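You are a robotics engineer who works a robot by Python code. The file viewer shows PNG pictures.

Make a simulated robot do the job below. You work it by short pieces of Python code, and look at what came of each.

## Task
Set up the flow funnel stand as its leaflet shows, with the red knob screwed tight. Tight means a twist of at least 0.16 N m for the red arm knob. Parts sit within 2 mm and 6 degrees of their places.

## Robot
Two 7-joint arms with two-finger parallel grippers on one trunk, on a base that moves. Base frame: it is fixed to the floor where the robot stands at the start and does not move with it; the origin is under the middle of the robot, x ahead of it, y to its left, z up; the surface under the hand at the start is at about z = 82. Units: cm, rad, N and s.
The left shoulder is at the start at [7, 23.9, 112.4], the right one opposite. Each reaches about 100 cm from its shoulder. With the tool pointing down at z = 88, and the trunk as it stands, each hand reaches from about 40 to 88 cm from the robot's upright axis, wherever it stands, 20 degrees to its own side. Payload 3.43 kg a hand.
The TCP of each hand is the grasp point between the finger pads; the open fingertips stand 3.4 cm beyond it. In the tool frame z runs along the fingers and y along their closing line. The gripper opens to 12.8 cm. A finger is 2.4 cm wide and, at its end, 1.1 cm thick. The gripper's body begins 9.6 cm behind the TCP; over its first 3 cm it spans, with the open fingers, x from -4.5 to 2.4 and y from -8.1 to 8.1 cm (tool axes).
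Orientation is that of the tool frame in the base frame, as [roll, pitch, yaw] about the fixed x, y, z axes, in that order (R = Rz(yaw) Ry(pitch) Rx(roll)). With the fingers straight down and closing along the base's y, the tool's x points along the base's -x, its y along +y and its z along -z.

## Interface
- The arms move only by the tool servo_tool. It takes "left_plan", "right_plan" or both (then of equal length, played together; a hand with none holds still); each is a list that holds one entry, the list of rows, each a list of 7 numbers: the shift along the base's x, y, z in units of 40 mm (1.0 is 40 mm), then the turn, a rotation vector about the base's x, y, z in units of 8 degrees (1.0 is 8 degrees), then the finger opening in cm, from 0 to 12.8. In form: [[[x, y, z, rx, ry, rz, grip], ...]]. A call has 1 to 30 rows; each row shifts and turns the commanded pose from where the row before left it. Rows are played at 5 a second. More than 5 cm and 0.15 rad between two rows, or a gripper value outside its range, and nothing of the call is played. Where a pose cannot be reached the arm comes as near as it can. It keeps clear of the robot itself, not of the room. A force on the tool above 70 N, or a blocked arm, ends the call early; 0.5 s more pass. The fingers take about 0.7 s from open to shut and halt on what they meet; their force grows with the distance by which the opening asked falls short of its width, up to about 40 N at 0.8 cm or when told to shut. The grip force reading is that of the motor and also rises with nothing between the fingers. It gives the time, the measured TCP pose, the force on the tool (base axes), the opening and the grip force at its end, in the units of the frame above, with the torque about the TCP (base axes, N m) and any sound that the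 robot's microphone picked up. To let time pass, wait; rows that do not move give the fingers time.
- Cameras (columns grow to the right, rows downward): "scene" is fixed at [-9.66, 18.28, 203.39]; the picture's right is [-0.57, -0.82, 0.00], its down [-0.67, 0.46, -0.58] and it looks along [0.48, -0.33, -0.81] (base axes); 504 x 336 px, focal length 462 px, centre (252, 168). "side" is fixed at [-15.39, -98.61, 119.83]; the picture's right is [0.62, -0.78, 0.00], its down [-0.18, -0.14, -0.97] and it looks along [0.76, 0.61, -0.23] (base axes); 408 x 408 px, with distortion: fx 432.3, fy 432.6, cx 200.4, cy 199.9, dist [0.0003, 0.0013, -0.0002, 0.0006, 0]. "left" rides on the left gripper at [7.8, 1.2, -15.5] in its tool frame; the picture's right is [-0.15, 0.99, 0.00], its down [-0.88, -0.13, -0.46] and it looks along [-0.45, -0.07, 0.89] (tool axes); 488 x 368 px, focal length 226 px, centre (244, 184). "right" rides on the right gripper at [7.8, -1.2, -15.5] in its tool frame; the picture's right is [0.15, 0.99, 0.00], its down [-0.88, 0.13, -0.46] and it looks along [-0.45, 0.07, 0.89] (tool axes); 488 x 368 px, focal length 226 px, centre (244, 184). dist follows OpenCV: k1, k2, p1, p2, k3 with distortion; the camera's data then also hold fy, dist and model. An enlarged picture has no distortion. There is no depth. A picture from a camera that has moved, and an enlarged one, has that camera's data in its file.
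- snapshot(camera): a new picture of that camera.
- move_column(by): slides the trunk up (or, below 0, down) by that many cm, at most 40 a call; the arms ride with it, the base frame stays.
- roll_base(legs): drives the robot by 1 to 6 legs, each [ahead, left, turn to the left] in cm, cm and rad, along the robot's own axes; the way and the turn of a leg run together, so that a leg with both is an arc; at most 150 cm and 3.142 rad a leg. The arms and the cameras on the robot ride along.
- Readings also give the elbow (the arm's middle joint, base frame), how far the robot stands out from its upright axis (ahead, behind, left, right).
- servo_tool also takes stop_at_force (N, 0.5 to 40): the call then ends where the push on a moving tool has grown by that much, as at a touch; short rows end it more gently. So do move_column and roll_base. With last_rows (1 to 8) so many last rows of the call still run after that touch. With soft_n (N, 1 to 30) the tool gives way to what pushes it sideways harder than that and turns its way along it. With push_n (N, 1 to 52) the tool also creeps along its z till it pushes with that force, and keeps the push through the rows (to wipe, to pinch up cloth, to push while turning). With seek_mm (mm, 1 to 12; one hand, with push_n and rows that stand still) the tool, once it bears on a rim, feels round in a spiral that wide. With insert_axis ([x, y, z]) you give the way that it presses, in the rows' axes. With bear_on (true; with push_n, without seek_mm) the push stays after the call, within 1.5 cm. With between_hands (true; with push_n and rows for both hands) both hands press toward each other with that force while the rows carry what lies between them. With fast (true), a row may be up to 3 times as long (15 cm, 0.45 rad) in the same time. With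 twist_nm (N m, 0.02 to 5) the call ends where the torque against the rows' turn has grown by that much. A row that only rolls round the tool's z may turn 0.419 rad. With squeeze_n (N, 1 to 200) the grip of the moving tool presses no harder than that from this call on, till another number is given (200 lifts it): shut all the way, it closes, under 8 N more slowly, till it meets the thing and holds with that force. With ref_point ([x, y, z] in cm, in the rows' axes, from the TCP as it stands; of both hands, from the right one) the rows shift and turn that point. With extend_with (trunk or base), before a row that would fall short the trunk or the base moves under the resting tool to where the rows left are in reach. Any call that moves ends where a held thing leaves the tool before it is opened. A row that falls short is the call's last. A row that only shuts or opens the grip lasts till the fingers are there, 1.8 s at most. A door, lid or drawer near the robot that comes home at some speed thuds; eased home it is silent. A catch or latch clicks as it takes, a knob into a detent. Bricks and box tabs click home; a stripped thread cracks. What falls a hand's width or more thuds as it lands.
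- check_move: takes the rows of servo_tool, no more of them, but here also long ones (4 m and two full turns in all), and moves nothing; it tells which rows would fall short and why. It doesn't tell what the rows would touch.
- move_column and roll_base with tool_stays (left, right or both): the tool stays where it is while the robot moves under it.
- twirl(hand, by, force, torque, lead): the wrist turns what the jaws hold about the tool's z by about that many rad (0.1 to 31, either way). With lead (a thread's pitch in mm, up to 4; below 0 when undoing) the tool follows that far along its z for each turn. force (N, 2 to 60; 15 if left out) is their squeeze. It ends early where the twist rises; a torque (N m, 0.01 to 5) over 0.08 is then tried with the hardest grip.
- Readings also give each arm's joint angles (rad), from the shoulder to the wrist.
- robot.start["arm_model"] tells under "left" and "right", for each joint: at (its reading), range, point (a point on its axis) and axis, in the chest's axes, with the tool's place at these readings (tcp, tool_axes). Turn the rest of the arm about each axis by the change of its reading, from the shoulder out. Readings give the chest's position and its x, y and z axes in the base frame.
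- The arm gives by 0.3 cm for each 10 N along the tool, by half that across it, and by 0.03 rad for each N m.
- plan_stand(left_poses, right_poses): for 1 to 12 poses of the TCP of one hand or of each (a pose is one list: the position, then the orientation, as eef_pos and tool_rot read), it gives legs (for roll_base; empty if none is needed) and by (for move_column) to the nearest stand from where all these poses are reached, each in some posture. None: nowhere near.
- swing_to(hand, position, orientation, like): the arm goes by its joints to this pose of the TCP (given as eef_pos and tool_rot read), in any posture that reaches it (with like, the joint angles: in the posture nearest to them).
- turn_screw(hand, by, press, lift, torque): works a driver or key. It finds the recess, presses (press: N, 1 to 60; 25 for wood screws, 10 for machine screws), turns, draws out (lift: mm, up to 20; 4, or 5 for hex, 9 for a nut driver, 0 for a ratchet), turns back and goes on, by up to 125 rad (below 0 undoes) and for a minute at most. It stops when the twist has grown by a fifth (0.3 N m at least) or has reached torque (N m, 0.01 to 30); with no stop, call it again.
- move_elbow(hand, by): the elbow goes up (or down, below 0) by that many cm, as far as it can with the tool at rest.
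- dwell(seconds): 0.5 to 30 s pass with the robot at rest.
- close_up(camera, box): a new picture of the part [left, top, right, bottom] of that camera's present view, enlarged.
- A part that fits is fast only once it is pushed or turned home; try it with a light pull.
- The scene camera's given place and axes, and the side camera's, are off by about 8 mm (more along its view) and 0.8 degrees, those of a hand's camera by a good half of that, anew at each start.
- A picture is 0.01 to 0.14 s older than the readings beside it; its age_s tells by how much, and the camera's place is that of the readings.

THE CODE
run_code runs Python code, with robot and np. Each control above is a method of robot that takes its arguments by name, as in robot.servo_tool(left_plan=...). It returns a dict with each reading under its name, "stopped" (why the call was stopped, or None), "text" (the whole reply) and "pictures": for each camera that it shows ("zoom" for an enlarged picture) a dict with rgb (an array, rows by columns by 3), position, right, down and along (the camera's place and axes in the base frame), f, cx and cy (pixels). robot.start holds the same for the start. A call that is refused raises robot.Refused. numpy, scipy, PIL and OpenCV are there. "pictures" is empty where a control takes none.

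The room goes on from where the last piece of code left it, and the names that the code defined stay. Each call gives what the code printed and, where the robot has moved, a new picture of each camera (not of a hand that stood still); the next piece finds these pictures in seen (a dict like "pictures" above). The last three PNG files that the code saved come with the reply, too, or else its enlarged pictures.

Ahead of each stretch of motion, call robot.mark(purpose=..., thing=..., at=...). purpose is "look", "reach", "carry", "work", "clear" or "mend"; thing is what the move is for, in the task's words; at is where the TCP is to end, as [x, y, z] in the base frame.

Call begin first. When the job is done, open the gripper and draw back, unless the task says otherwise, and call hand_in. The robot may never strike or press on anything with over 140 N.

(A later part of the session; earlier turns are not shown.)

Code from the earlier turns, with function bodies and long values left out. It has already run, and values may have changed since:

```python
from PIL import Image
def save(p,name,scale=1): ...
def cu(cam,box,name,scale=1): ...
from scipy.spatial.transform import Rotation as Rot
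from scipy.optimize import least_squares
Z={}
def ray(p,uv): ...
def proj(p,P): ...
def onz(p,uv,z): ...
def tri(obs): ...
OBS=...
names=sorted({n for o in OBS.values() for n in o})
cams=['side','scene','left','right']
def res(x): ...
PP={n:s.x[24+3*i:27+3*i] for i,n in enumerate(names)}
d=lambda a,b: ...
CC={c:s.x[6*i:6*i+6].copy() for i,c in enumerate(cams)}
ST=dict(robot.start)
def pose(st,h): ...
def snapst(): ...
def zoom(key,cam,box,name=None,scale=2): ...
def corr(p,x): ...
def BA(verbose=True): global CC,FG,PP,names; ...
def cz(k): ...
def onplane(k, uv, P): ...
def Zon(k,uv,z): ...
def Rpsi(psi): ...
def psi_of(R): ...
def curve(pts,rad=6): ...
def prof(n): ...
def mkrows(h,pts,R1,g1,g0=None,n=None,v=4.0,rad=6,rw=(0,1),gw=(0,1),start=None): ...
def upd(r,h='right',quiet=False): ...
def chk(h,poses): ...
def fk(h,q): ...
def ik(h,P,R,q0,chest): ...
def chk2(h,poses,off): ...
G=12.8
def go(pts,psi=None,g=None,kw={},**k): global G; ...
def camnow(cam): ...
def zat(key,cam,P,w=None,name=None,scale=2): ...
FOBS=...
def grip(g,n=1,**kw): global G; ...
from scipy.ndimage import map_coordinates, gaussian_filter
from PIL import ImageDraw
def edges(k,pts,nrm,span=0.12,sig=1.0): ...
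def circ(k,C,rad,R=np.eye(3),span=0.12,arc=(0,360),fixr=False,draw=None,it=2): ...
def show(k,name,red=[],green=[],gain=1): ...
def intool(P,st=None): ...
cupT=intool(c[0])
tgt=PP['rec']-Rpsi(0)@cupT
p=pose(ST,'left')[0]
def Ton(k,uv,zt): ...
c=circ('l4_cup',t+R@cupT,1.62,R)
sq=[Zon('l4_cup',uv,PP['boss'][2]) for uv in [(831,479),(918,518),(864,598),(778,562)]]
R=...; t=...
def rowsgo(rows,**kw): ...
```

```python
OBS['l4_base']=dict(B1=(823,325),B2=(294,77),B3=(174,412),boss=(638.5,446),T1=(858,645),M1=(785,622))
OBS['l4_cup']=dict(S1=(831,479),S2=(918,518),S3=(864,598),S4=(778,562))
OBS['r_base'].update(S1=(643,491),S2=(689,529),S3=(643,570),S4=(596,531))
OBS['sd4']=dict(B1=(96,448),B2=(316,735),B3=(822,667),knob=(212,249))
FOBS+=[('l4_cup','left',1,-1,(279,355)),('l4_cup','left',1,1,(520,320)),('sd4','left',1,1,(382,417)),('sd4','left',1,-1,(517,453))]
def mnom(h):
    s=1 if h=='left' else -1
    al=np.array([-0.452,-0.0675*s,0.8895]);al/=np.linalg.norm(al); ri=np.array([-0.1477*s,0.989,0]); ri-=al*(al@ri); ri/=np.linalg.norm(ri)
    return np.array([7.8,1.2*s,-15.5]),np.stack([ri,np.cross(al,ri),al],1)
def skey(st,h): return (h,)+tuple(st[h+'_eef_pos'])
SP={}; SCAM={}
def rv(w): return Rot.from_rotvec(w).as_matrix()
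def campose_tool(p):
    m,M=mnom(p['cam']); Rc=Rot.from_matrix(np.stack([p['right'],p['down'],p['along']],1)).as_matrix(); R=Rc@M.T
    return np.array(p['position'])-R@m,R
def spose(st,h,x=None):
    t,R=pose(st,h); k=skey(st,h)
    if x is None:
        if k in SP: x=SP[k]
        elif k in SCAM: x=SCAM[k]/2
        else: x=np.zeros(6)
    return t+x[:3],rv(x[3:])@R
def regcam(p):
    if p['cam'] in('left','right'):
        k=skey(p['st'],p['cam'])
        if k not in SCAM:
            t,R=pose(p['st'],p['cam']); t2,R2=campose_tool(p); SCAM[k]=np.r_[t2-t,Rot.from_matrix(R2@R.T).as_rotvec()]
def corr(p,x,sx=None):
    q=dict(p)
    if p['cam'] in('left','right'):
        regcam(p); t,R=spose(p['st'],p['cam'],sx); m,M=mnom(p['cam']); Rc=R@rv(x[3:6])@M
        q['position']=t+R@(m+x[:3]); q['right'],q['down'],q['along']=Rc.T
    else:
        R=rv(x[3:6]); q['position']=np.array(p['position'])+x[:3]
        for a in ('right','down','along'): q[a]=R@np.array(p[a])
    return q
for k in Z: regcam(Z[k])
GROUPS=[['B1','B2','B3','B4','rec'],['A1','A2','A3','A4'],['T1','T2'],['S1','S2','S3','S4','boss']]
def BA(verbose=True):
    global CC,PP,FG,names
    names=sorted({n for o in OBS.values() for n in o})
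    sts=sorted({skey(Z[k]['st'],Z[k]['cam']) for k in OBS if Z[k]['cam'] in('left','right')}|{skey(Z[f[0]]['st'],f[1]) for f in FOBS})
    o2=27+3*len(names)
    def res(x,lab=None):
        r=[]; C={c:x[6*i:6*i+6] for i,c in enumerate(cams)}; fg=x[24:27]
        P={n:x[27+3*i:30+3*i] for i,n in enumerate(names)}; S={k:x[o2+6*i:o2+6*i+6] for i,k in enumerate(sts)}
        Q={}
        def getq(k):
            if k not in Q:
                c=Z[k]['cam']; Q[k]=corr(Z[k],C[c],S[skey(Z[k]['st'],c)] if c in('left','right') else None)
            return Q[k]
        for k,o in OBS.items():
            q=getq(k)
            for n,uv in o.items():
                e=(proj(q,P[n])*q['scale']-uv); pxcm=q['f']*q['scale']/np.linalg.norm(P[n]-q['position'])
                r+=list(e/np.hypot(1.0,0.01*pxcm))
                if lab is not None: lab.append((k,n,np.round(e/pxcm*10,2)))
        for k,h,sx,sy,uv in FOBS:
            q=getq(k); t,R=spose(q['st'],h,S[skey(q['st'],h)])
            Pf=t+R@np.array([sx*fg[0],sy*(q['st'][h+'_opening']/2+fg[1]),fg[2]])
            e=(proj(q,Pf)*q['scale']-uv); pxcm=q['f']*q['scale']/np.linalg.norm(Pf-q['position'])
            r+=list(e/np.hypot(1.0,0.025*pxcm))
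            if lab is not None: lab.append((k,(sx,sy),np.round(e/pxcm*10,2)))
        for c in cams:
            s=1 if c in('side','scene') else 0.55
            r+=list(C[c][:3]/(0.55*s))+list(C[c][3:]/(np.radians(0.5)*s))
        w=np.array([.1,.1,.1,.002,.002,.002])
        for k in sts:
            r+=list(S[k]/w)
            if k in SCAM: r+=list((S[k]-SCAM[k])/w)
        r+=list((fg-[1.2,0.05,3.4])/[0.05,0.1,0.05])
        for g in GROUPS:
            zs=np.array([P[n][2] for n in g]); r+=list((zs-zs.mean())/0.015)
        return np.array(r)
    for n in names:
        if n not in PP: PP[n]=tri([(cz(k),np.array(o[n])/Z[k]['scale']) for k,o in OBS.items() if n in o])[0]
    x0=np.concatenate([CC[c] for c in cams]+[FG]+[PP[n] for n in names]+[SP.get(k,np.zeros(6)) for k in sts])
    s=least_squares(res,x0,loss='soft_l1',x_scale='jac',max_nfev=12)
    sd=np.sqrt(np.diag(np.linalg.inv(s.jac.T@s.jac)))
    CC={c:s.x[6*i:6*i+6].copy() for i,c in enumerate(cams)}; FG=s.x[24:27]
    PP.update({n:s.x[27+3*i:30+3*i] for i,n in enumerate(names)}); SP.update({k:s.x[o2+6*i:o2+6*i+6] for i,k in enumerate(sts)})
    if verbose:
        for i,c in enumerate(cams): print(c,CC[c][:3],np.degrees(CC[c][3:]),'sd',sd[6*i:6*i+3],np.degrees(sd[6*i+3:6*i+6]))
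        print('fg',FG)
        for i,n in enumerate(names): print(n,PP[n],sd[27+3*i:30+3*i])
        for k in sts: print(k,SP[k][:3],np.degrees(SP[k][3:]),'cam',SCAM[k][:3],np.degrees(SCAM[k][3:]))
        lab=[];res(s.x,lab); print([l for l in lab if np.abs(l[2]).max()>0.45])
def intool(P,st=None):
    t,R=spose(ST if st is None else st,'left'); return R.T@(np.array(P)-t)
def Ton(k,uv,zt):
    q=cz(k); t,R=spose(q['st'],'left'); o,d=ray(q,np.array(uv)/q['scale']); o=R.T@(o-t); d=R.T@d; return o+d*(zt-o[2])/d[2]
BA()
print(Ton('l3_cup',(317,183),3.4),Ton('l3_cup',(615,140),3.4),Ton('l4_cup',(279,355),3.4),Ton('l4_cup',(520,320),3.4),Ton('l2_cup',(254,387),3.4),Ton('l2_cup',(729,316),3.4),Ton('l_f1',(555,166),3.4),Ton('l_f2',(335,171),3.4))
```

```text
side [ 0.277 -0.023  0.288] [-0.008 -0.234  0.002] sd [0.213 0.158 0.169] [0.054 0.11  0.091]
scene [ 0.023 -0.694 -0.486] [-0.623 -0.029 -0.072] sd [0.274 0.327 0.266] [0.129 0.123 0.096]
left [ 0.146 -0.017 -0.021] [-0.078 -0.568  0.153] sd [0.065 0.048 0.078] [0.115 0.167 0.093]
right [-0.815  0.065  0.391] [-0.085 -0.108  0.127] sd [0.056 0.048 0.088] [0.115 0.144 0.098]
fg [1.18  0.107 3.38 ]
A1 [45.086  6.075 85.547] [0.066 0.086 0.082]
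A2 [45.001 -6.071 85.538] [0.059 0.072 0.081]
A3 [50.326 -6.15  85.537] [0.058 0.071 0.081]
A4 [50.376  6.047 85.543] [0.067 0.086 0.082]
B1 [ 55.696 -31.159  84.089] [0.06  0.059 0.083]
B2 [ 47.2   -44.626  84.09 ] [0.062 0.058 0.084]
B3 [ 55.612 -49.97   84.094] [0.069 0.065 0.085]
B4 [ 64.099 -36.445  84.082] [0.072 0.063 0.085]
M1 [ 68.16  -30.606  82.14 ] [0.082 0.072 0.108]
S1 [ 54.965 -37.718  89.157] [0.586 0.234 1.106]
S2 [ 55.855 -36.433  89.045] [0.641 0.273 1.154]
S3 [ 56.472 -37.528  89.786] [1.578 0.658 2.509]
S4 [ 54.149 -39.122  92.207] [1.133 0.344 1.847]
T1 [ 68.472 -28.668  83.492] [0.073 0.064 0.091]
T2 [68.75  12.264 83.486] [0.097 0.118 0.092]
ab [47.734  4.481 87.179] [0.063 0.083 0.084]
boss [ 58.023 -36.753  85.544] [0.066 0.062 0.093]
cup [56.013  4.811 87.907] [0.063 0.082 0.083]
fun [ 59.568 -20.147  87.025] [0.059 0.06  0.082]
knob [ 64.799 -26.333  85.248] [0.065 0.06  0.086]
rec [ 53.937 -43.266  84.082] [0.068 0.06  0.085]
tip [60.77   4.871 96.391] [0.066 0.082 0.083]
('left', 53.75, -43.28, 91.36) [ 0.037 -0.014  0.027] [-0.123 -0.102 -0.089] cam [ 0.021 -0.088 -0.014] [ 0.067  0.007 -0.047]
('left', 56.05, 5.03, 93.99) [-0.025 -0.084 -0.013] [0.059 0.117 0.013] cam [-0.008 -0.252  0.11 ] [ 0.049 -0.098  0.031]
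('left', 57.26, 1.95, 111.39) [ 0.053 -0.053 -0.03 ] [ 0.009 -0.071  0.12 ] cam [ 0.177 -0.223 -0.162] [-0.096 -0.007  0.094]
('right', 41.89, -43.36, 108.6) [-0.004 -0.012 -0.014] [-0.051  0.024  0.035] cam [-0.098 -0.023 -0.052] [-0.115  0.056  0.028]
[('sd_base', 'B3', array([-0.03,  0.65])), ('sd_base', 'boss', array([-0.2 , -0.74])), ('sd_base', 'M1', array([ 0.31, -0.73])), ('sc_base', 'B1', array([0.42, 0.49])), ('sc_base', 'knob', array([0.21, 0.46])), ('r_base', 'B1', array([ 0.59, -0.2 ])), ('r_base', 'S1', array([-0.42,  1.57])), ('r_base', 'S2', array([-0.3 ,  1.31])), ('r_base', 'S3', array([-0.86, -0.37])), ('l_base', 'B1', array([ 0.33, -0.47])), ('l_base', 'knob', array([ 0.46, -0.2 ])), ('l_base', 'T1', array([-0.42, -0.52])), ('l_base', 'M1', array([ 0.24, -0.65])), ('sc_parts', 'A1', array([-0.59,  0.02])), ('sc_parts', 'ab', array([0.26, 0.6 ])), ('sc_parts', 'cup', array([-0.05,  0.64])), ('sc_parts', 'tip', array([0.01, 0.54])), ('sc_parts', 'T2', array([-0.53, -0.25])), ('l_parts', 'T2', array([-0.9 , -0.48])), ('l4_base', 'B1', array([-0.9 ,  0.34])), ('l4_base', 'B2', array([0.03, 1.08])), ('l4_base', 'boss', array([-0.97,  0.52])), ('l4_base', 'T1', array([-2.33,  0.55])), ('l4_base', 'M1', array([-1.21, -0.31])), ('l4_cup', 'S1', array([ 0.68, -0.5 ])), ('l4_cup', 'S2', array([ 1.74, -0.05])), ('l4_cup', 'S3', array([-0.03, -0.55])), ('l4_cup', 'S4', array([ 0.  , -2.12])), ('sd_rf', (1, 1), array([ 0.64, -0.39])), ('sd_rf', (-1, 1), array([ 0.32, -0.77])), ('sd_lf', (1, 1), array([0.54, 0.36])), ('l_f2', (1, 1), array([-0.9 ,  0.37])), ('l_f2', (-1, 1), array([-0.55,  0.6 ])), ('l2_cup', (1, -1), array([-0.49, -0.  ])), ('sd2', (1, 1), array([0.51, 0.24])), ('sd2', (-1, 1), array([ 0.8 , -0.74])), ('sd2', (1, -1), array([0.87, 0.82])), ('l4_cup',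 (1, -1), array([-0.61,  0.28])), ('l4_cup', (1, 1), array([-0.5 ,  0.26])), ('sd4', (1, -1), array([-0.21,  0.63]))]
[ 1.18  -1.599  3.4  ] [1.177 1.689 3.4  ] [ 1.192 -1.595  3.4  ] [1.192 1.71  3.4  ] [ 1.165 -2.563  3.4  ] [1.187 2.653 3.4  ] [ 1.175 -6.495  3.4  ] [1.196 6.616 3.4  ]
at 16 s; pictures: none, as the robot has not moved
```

```python
for n in ['S1','S2','S3','S4']: PP[n]=Zon('r_base',OBS['r_base'][n],85.5)
BA(False);BA()
print(Ton('l3_cup',(317,183),3.4),Ton('l3_cup',(615,140),3.4),Ton('l2_cup',(254,387),3.4),Ton('l2_cup',(729,316),3.4),Ton('l_f1',(555,166),3.4),Ton('l_f2',(335,171),3.4))
ang=lambda a,b:np.degrees(np.arctan2(*(np.array(b)-np.array(a))[1::-1]))
print([ang(PP[a],PP[b]) for a,b in [('B1','B4'),('B2','B3'),('B2','B1'),('B3','B4'),('rec','boss'),('S1','S2'),('S2','S3'),('S4','S3'),('S1','S4'),('A2','A1'),('A3','A4')]])
```

```text
side [0.161 0.144 0.089] [ 0.042 -0.296 -0.125] sd [0.184 0.148 0.159] [0.051 0.107 0.078]
scene [ 0.237 -0.451 -0.603] [-0.673 -0.01  -0.279] sd [0.267 0.287 0.254] [0.113 0.122 0.087]
left [ 0.002 -0.045  0.09 ] [-0.035 -0.349  0.32 ] sd [0.052 0.037 0.066] [0.093 0.142 0.078]
right [-0.748  0.072  0.403] [-0.126 -0.233  0.262] sd [0.053 0.046 0.075] [0.108 0.145 0.088]
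fg [1.171 0.093 3.388]
A1 [45.173  5.997 85.529] [0.06  0.079 0.077]
A2 [45.052 -6.131 85.52 ] [0.054 0.067 0.076]
A3 [50.372 -6.215 85.52 ] [0.053 0.067 0.075]
A4 [50.45   5.957 85.525] [0.061 0.08  0.077]
B1 [ 55.668 -31.237  84.082] [0.055 0.056 0.077]
B2 [ 47.127 -44.67   84.084] [0.057 0.055 0.078]
B3 [ 55.527 -50.017  84.087] [0.064 0.062 0.079]
B4 [ 64.042 -36.515  84.078] [0.068 0.061 0.079]
M1 [ 68.097 -30.718  82.106] [0.071 0.062 0.09 ]
S1 [ 56.874 -37.046  85.482] [0.062 0.054 0.086]
S2 [ 57.8   -35.666  85.482] [0.061 0.055 0.086]
S3 [ 59.184 -36.562  85.483] [0.064 0.057 0.086]
S4 [ 58.262 -37.96   85.482] [0.066 0.058 0.086]
T1 [ 68.408 -28.754  83.496] [0.064 0.061 0.084]
T2 [68.787 12.117 83.501] [0.079 0.103 0.085]
ab [47.814  4.399 87.179] [0.057 0.077 0.079]
boss [ 57.98  -36.829  85.483] [0.059 0.055 0.083]
cup [56.067  4.702 87.918] [0.056 0.077 0.078]
fun [ 59.561 -20.218  87.015] [0.055 0.058 0.077]
knob [ 64.757 -26.413  85.242] [0.058 0.057 0.08 ]
rec [ 53.864 -43.316  84.076] [0.062 0.058 0.079]
tip [60.842  4.769 96.392] [0.057 0.077 0.079]
('left', 53.75, -43.28, 91.36) [ 0.01  -0.068  0.026] [ 0.024  0.004 -0.087] cam [ 0.021 -0.088 -0.014] [ 0.067  0.007 -0.047]
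('left', 56.05, 5.03, 93.99) [-0.017 -0.125  0.041] [ 0.02  -0.008  0.018] cam [-0.008 -0.252  0.11 ] [ 0.049 -0.098  0.031]
('left', 57.26, 1.95, 111.39) [ 0.141 -0.043 -0.025] [-0.066 -0.043  0.123] cam [ 0.177 -0.223 -0.162] [-0.096 -0.007  0.094]
('right', 41.89, -43.36, 108.6) [-0.072 -0.014 -0.08 ] [-0.11   0.025  0.024] cam [-0.098 -0.023 -0.052] [-0.115  0.056  0.028]
[('sd_base', 'B3', array([0.03, 0.52])), ('sc_base', 'B2', array([-0.05, -0.54])), ('sc_base', 'knob', array([0.11, 0.51])), ('r_base', 'S4', array([0.35, 0.7 ])), ('l_base', 'B4', array([-0.14,  0.52])), ('l_base', 'T1', array([-0.67, -0.19])), ('sc_parts', 'A4', array([ 0.01, -0.47])), ('sc_parts', 'ab', array([0.49, 0.35])), ('sc_parts', 'cup', array([0.22, 0.47])), ('l4_base', 'T1', array([-0.32,  1.01])), ('sd_rf', (-1, 1), array([-0.02, -0.57])), ('sd2', (-1, 1), array([ 0.01, -1.1 ]))]
[ 1.164 -1.641  3.4  ] [1.152 1.624 3.4  ] [ 1.151 -2.598  3.4  ] [1.16  2.581 3.4  ] [ 1.172 -6.504  3.4  ] [1.158 6.514 3.4  ]
[np.float64(-32.22363554986673), np.float64(-32.47923517469824), np.float64(57.5539576574181), np.float64(57.762028664377965), np.float64(57.60636426039473), np.float64(56.119762921993484), np.float64(-32.90642312099347), np.float64(56.623446844899235), np.float64(-33.38315369767889), np.float64(89.42743485813351), np.float64(89.63481575161532)]
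at 16 s; pictures: none, as the robot has not moved
```

```python
def go(pts,psi=None,g=None,kw={},pre=[],**k):
    global G
    g=G if g is None else g
    R1=None if psi is None else (Rpsi(psi) if np.isscalar(psi) else psi)
    rows=pre+mkrows('left',pts,R1,g,G,start=k.pop('start',spose(ST,'left')),**k); G=g
    r=upd(robot.servo_tool(left_plan=[rows],**kw),'left'); here(); return r
def here():
    p=camnow('left'); regcam(p); t,R=spose(ST,'left'); print('  est',t,psi_of(R)); return t,R
p,_=here()
robot.mark(purpose='clear',thing='brass cup',at=[p[0],p[1],94])
r=grip(4.4)
robot.mark(purpose='reach',thing='post',at=[60.83,4.78,95.85])
r=go([[p[0],p[1],97],[60.83,-6,102.5],[60.83,4.78,102.5],[60.83,4.78,99]],0,3.6,rad=[(4.5,10),(10,5),(4,2.2)],gw=(0.3,0.8),v=4.5,start=(p,Rpsi(0.05)))
zat('l6_post','left',[60.8,4.8,94],110,'a.png')
zat('sd6','side',[60.8,4.8,92],None,'c.png',2.2)
```

```text
est [ 53.71  -43.351  89.006] [ 0.188 -0.011 -0.004]
t 17.1 pos [ 53.71 -43.33  88.91] psi/tilt [ 0.149 -0.057  0.034] F [-0.1, 0.1, 0.0] M [0.0, 0.02, 0.0] open 4.42 gf 0.1 stopped None
    ["left joints allow a turn about the tool's z of: [1.222, -4.712]"]
t 20.8 pos [60.69  4.78 98.96] psi/tilt [0.034 0.057 0.149] F [0.1, -0.9, 0.3] M [-0.01, 0.0, -0.01] open 3.49 gf 0.1 stopped None
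    ["left joints allow a turn about the tool's z of: [0.698, -5.236]"]
  est [60.717  4.81  99.002] [0.023 0.115 0.145]
at 21 s; pictures: scene, left, side, a.png, c.png
```

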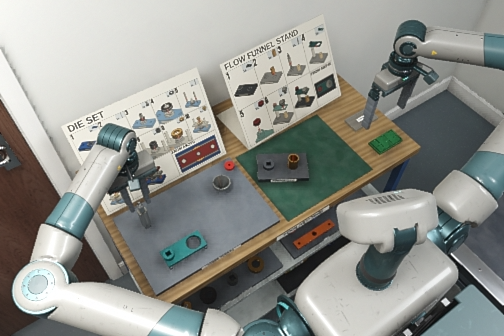

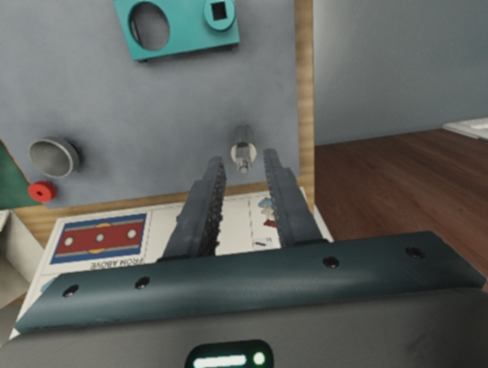

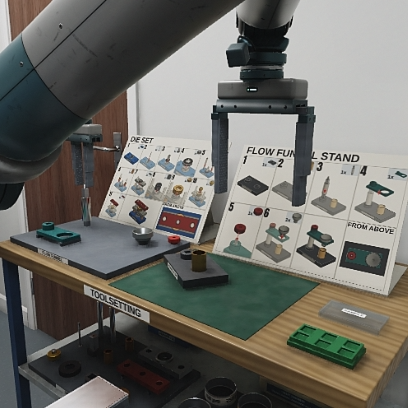

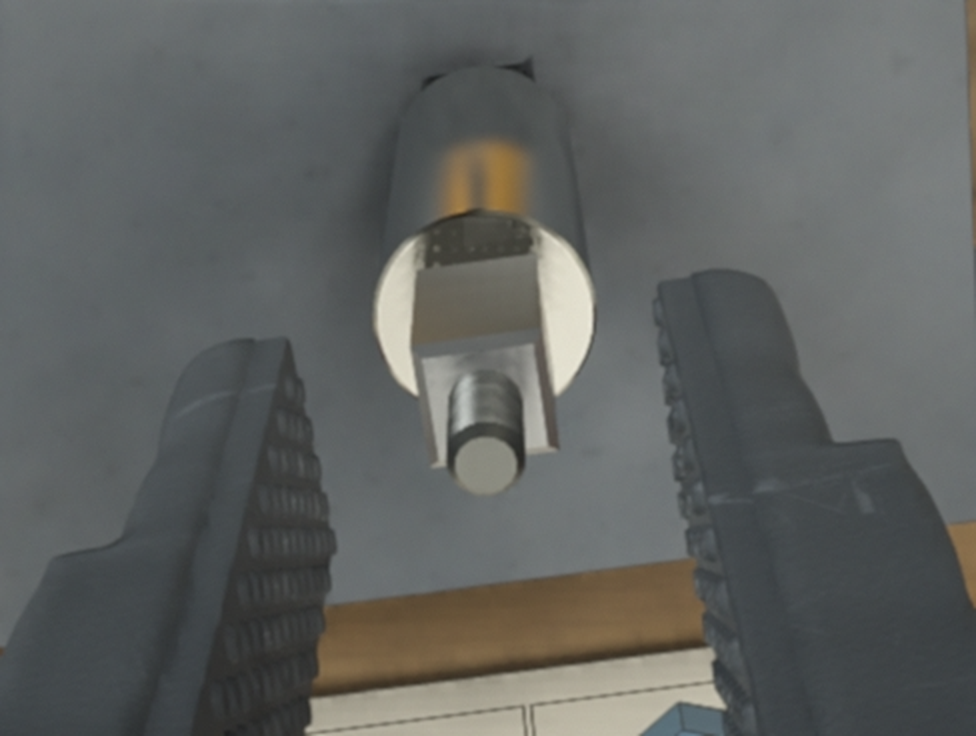

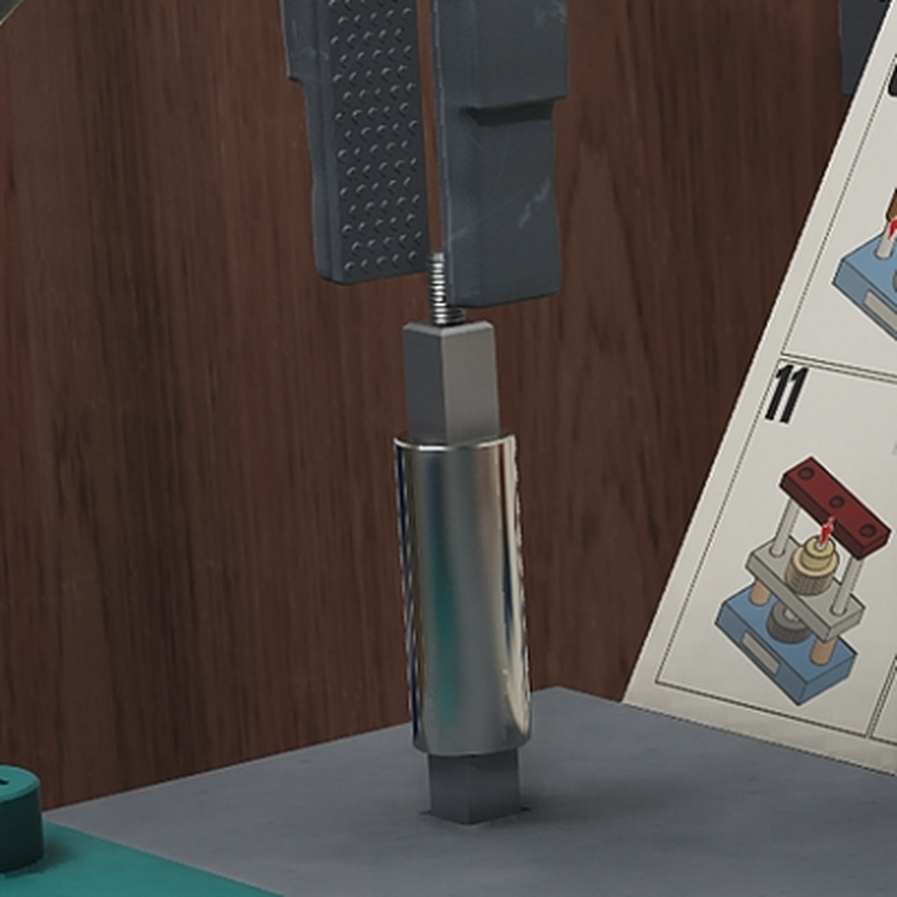

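```python
c1=circ('l6_post',Zon('l6_post',(486,465),96.39),0.31); print('tip',c1,intool(c1[0]))
c2=circ('l6_post',[60.8,4.8,92.12],1.33,arc=[(40,140),(220,320)],span=0.2,draw='a.png'); print('shoulder',c2,intool(c2[0]))
sq=[Zon('l6_post',uv,94.65) for uv in [(412,348),(544,329),(560,450),(431,468)]]; print(sq,np.mean(sq,0),[ang(sq[i],sq[(i+1)%4]) for i in range(4)])
for uv in [(402,330),(493,328),(393,440),(515,438),(413,745),(533,742),(430,815),(522,810)]: print(uv,onplane('sd6',uv,PP['tip']))
```

```text
tip (array([60.883,  4.741, 96.39 ]), 0.305, 1.0) [-0.172 -0.076  2.611]
shoulder (array([60.888,  4.739, 92.12 ]), 1.278, 0.86) [-0.185 -0.088  6.881]
[array([60.201,  4.07 , 94.65 ]), array([60.206,  5.465, 94.65 ]), array([61.591,  5.443, 94.65 ]), array([61.586,  4.039, 94.65 ])] [60.896  4.754 94.65 ] [np.float64(89.79426012878066), np.float64(-0.9326178461819161), np.float64(-90.22683926814396), np.float64(178.7122302697664)]
(402, 330) [-0.995 94.684]
(493, 328) [ 0.952 94.63 ]
(393, 440) [-1.329 92.211]
(515, 438) [ 1.293 92.109]
(413, 745) [-1.298 85.187]
(533, 742) [ 1.315 85.072]
(430, 815) [-1.021 83.53 ]
(522, 810) [ 0.99  83.498]
at 21 s; pictures: a.png
```

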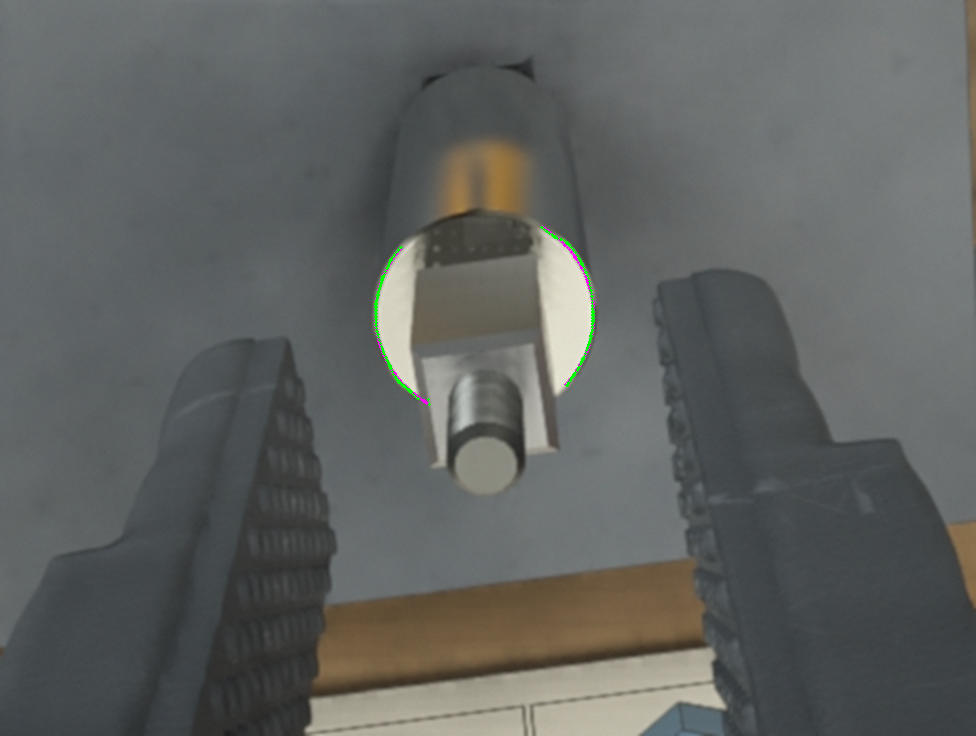

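```python
r=go([[60.885,4.74,95.85]],-0.4,2.8,v=1.5)
r=grip(0,squeeze_n=40); here()
zat('l7_post','left',[60.8,4.8,94],110,'a.png')
zat('sd7','side',[60.8,4.8,92],None,'c.png',2.2)
c1=circ('l7_post',[60.885,4.74,96.39],0.305,span=0.15,it=3); print('tip',c1,intool(c1[0]))
c2=circ('l7_post',[60.885,4.74,92.12],1.28,arc=[(110,250)],span=0.15,fixr=True); print('shoulder',c2,intool(c2[0]))
```

```text
t 22.2 pos [60.76  4.74 95.84] psi/tilt [-0.55  -0.115 -0.091] F [-0.4, -0.5, -0.7] M [0.03, 0.0, -0.03] open 2.91 gf 0.0 stopped None
    ["left joints allow a turn about the tool's z of: [0.698, -5.236]"]
  est [60.814  4.655 95.893] [-0.531 -0.075 -0.083]
t 22.8 pos [60.79  4.77 95.84] psi/tilt [-0.55  -0.057 -0.023] F [-0.2, 1.2, 0.3] M [0.04, 0.03, -0.03] open 1.35 gf 40.2 stopped None
    ["left joints allow a turn about the tool's z of: [0.698, -5.236]"]
  est [60.841  4.685 95.893] [-0.527 -0.015 -0.013]
tip (array([60.832,  4.66 , 96.39 ]), 0.298, 0.85) [ 0.008 -0.025 -0.497]
shoulder (array([60.83 ,  4.753, 92.12 ]), 1.28, 0.42) [0.012 0.069 3.773]
at 23 s; pictures: scene, left, side, a.png, c.png
```

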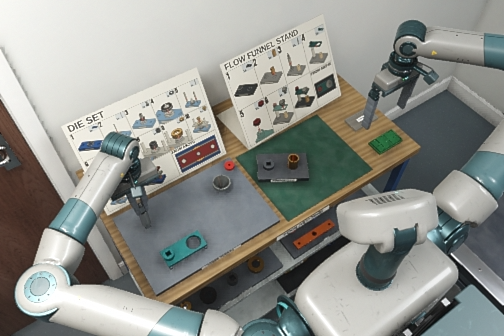

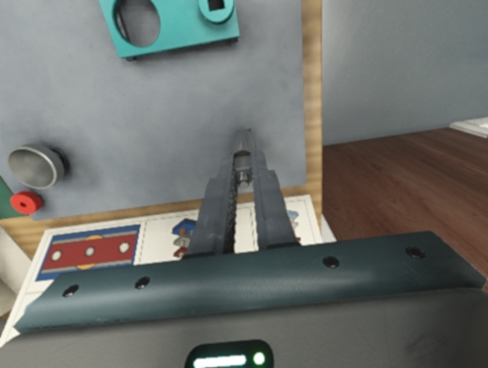

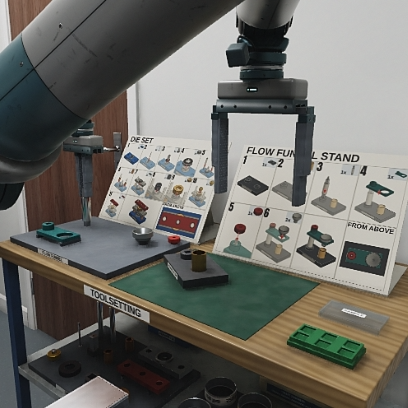

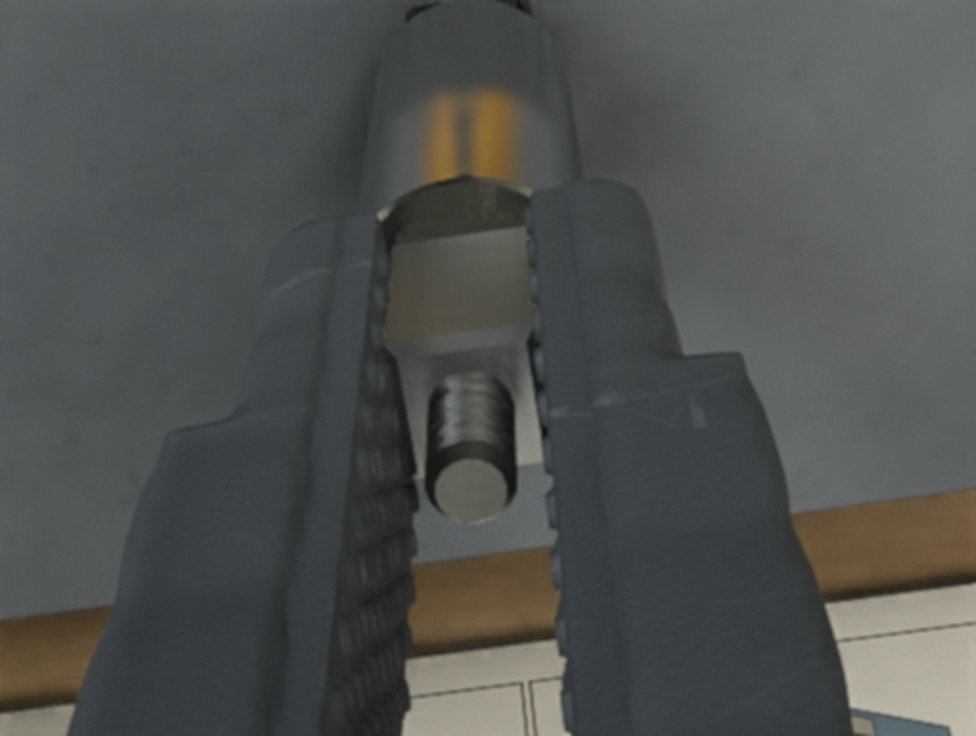

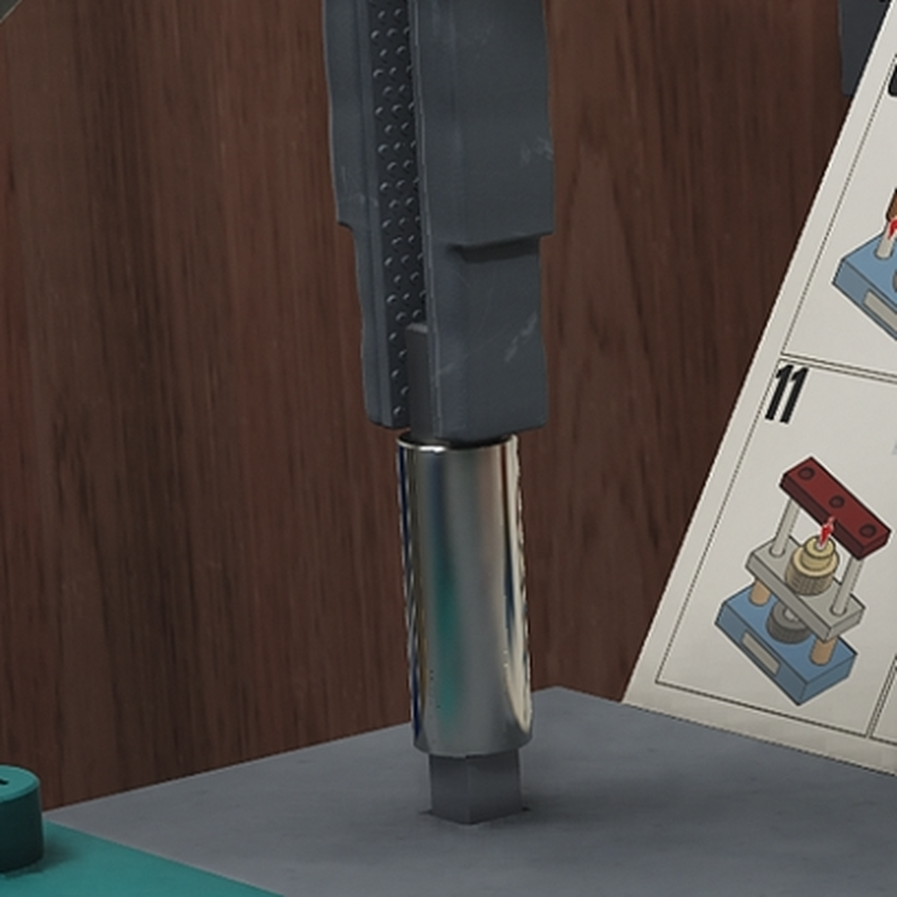

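```python
robot.mark(purpose='carry',thing='post',at=[58.0,-36.82,96.25])
p,R=spose(ST,'left')
pre=[[0,0,0.4/4,0,0,0,0],[0,0,0.8/4,0,0,0,0],[0,0,1.0/4,0,0,0,0]]
r=go([[p[0],p[1],104],[58.0,-36.82,104],[58.0,-36.82,100.7]],-32.35,rad=[(5,9),(9,2.8)],rw=(0.05,0.92),v=4.2,pre=pre,start=(p+[0,0,2.2],R))
zat('l8','left',[58,-36.8,89],None,'a.png')
zat('sd8','side',[58,-36.8,91],None,'b.png',2.2)
zat('sc8','scene',[58,-36.8,88],None,'c.png',2)
```

```text
t 26.9 pos [ 58.1  -36.87 100.66] psi/tilt [-32.463  -0.458   0.034] F [0.5, 1.2, -3.3] M [0.01, 0.02, 0.01] open 1.36 gf 40.2 stopped None
    ["left joints allow a turn about the tool's z of: [0.698, -5.76]"]
  est [ 58.145 -36.953 100.654] [-32.386  -0.405   0.014]
at 27 s; pictures: scene, left, side, a.png, b.png, c.png
```

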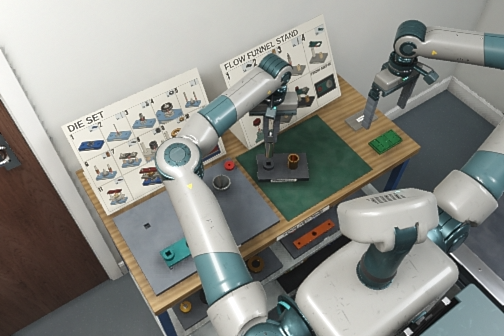

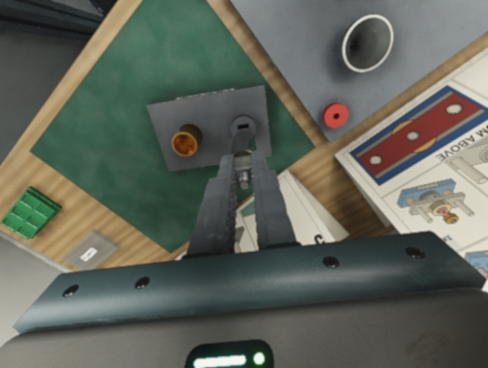

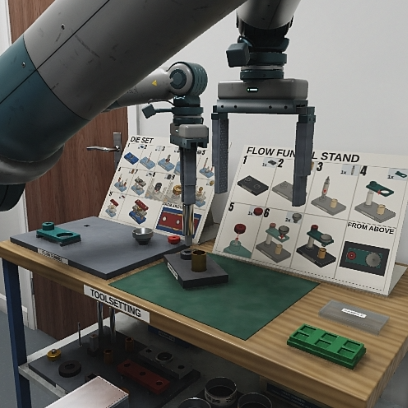

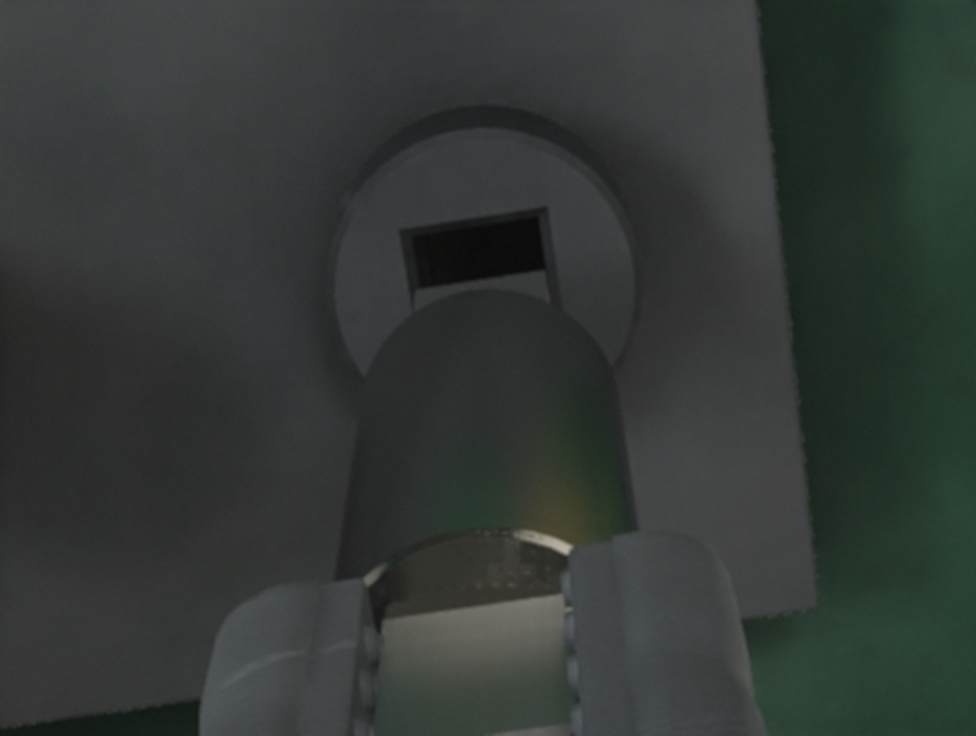

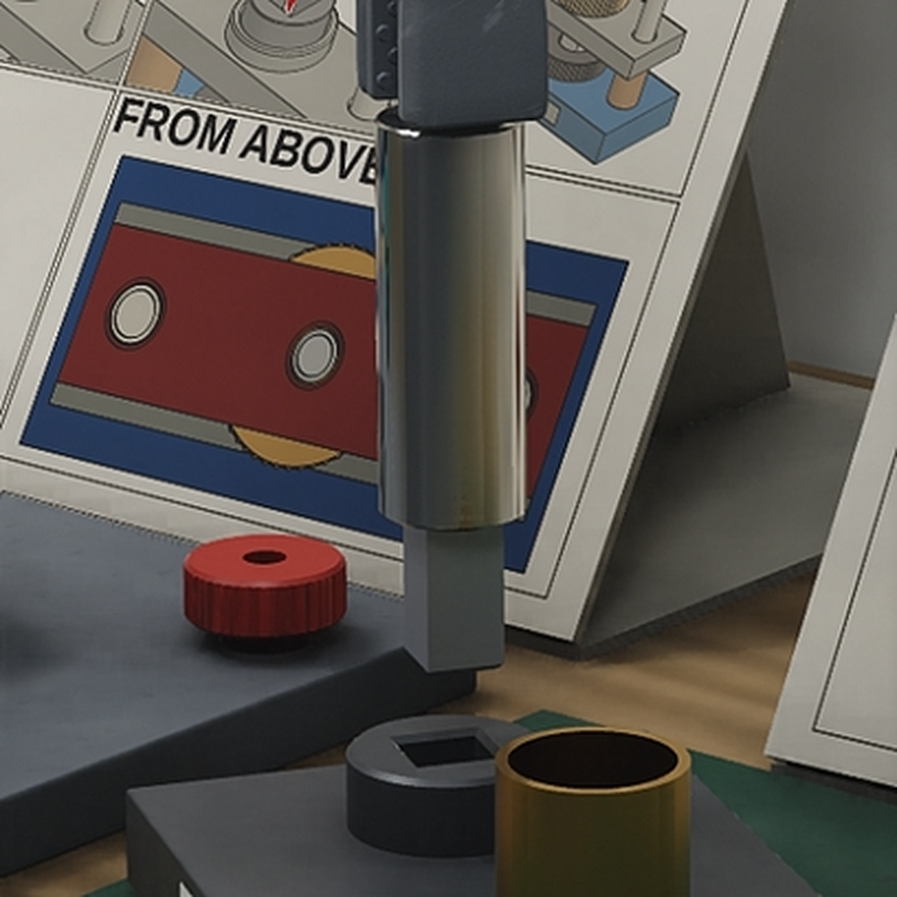

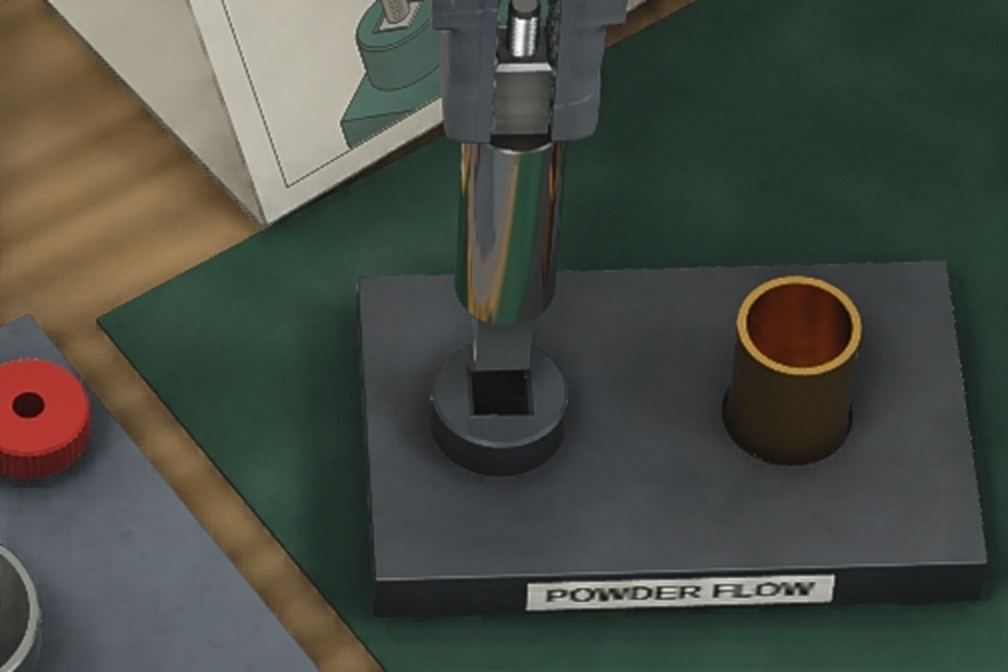

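```python
def tr(*obs): return tri([(cz(k),np.array(uv)/Z[k]['scale']) for k,uv in obs])
s1=tr(('sd8',(412,770)),('l8',(399,230)),('sc8',(533,416))); s2=tr(('sd8',(390,736)),('l8',(548,207)),('sc8',(468,417)))
p1=tr(('sd8',(421,668)),('l8',(415,291)),('sc8',(529,369))); p2=tr(('sd8',(404,646)),('l8',(546,270)),('sc8',(475,370)))
print(s1,s2,p1,p2,sep='\n')
u=np.array([np.cos(np.radians(-32.35)),np.sin(np.radians(-32.35)),0]); v=np.array([-u[1],u[0],0])
ws=np.linalg.norm((s1[0]-s2[0])[:2]); wp=np.linalg.norm((p1[0]-p2[0])[:2]); print(ws,wp)
cs=(s1[0]+s2[0])/2+u*ws/2; cp=(p1[0]+p2[0])/2+u*0.695; print(cs,cp,cs-cp,(cs-cp)@u,(cs-cp)@v)
a,b=Zon('l8',(399,230),85.48),Zon('l8',(548,207),85.48); c,d=Zon('l8',(415,291),87.35),Zon('l8',(546,270),87.35)
print(ang(a,b),ang(c,d),(a+b)/2+u*np.linalg.norm(a-b)/2,(c+d)/2+u*np.linalg.norm(c-d)/2,np.linalg.norm(a-b),np.linalg.norm(c-d))
print(circ('l8',PP['boss'],1.8,arc=(50,245),span=0.15))
for uv in [(375,125),(526,125),(379,510),(526,510),(404,645),(504,655),(345,755)]: print(uv,onplane('sd8',uv,PP['boss']))
print(onplane('sd_base',(450,425),PP['boss']),onplane('sd_base',(577,425),PP['boss']))
```

```text
(array([ 56.842, -37.081,  85.489]), [0.07493856929112708, 0.10866266005460519, 0.0411820645716604])
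(array([ 57.792, -35.674,  85.504]), [0.025319258419882543, 0.07133199587979877, 0.06792159798930801])
(array([ 57.134, -37.059,  87.28 ]), [0.08066877620156, 0.12711732061347297, 0.05249735113899778])
(array([ 57.943, -35.91 ,  87.209]), [0.030938742808631806, 0.07104850038314775, 0.04953665051718558])
1.6972292449838815 1.4052769549604778
[ 58.034 -36.832  85.496] [ 58.126 -36.857  87.244] [-0.092  0.025 -1.748] -0.09081138451203338 -0.02792424799953387
57.46740908755843 57.89115474260984 [ 58.073 -36.918  85.48 ] [ 58.174 -36.931  87.35 ] 1.6971350404227343 1.4172811539509094
(array([ 57.962, -36.844,  85.483]), 1.71, 0.62)
(375, 125) [-1.198 96.854]
(526, 125) [ 1.406 96.843]
(379, 510) [-1.174 89.919]
(526, 510) [ 1.401 89.902]
(404, 645) [-0.75  87.432]
(504, 655) [ 1.011 87.234]
(345, 755) [-1.804 85.396]
[-1.799 85.416] [ 1.835 85.387]
at 27 s; pictures: none, as the robot has not moved
```

```python
r=rowsgo([[-0.06,0.015,-0.5],[-0.04,0.01,-0.5],[0,0,-0.4]]+[[0,0,-0.25]]*3+[[0,0,-0.35]]*5+[[0,0,-0.25]]*4,stop_at_force=9); here()
zat('l9','left',[58,-36.8,89],None,'a.png')
zat('sd9','side',[58,-36.8,91],None,'b.png',2.2)
zat('sc9','scene',[58,-36.8,88],None,'c.png',2)
```

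```text
t 30.7 pos [ 58.03 -36.74  96.26] psi/tilt [-32.291  -0.172   0.034] F [-0.1, -0.4, -2.6] M [0.01, 0.0, 0.04] open 1.36 gf 39.4 stopped stopped in row 15 (left hand): the force on the tool changed by as much as was asked; the commanded pose now lies on the row's line, as far along as the tool got
    ["left joints allow a turn about the tool's z of: [0.698, -5.411]", "stopped in row 15 (left hand): the force on the tool changed by as much as was asked; the commanded pose now lies on the row's line, as far along as the tool got"]
  est [ 58.044 -36.857  96.318] [-32.279  -0.185   0.045]
at 31 s; pictures: scene, left, side, a.png, b.png, c.png
```

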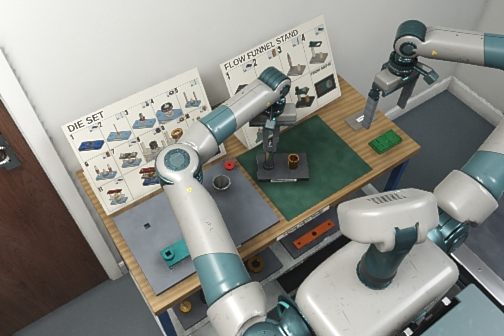

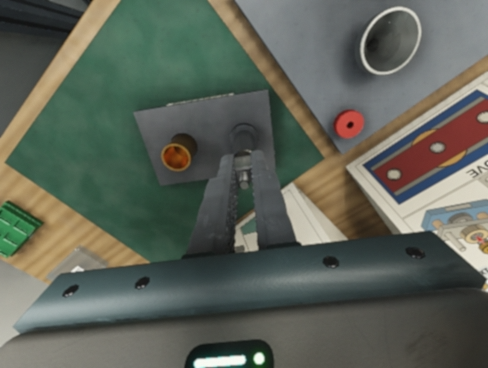

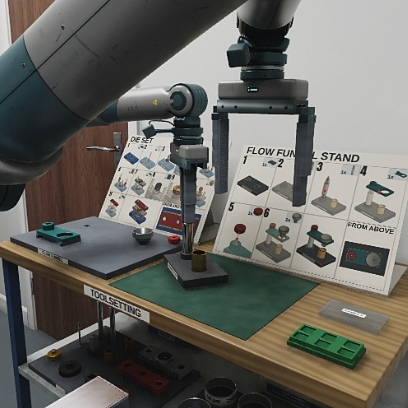

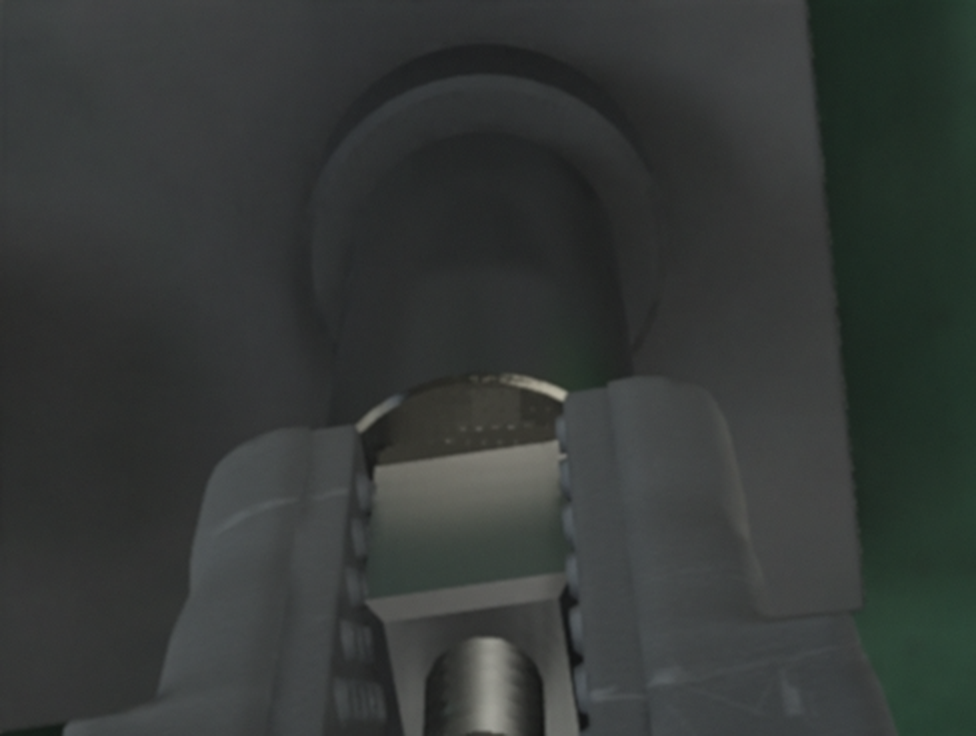

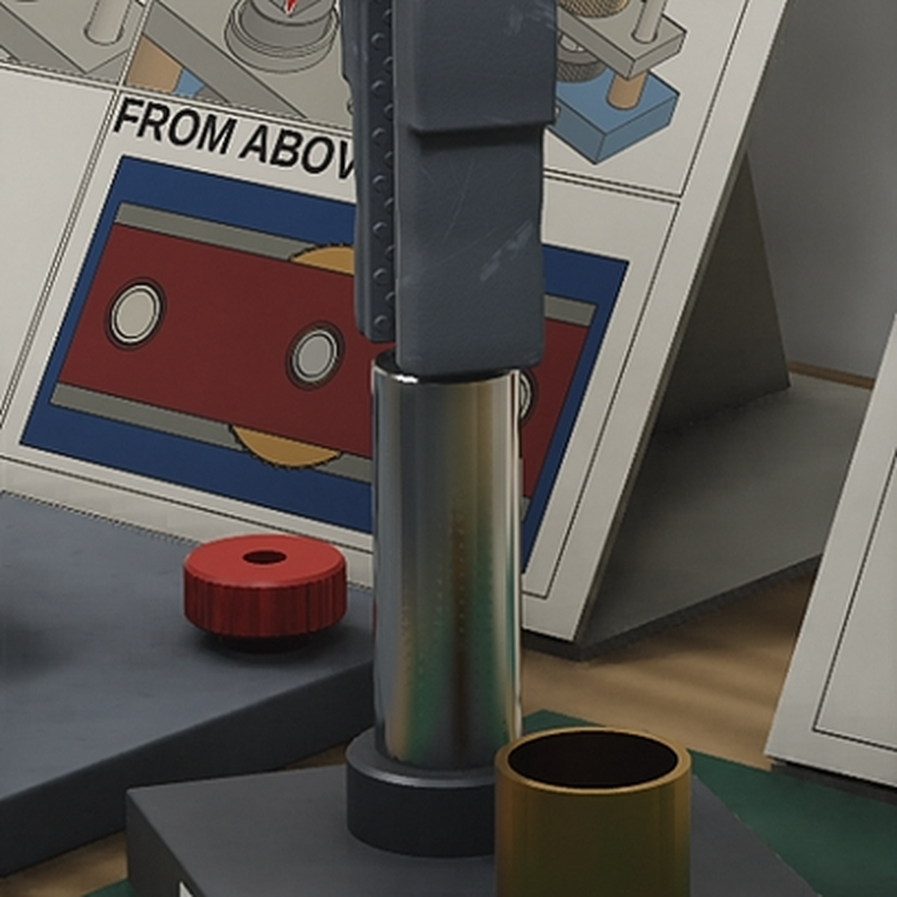

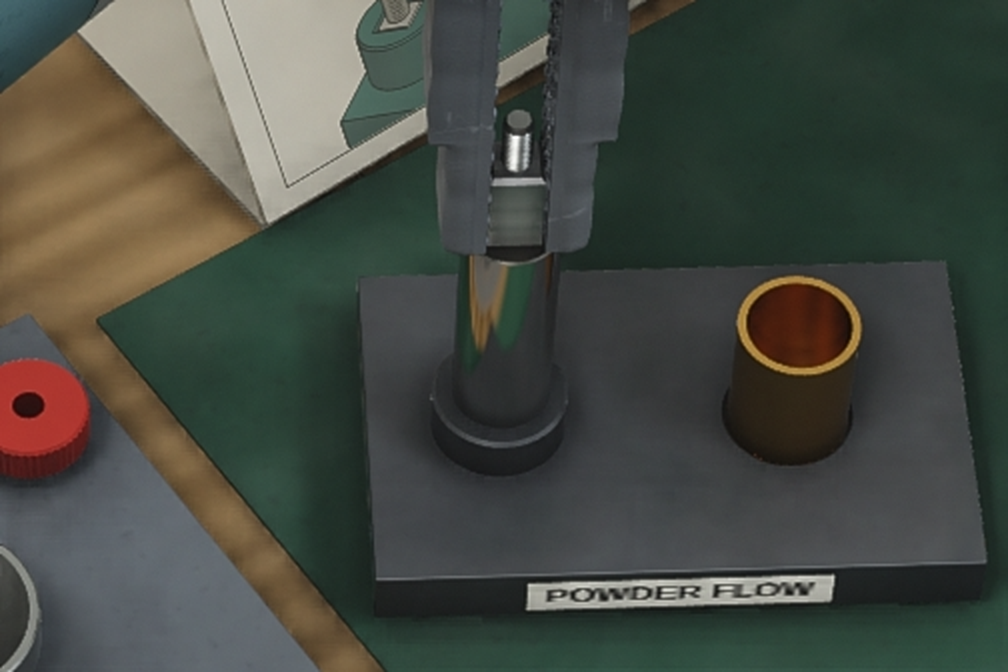

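```python
print(onplane('sd9',(371,367),PP['boss']),onplane('sd9',(521,367),PP['boss']))
p,R=spose(ST,'left'); POSTTCP=p.copy()
robot.mark(purpose='clear',thing='post',at=[p[0],p[1],101])
r=grip(3.2)
robot.mark(purpose='reach',thing='teal arm',at=[47.8,3.45,87.5])
r=go([[p[0],p[1],104],[47.8,3.45,101],[47.8,3.45,92]],89.5,7.2,rad=[(3,7),(12,6)],gw=(0.15,0.7),rw=(0.08,0.97),v=4.2,start=(p,R))
zat('l10','left',[47.8,0.5,85.5],200,'a.png')
zat('sd10','side',[58,-36.8,91],None,'b.png',2.2)
zat('sc10','scene',[58,-36.8,90],None,'c.png',2)
```

```text
[-1.296 92.521] [ 1.316 92.506]
t 31.2 pos [ 57.9  -36.7   96.37] psi/tilt [-32.291  -0.172   0.034] F [0.6, 0.1, 0.0] M [-0.01, -0.04, 0.02] open 3.16 gf 0.0 stopped None
    ["left joints allow a turn about the tool's z of: [0.698, -5.411]"]
t 35.7 pos [47.67  3.81 91.91] psi/tilt [89.186 -0.172 -0.091] F [-0.2, 0.3, -0.2] M [-0.01, -0.04, 0.05] open 7.09 gf 0.1 stopped None
    ["left joints allow a turn about the tool's z of: [2.618, -3.316]"]
  est [47.744  3.815 91.909] [89.217 -0.115 -0.039]
at 36 s; pictures: scene, left, side, a.png, b.png, c.png
```

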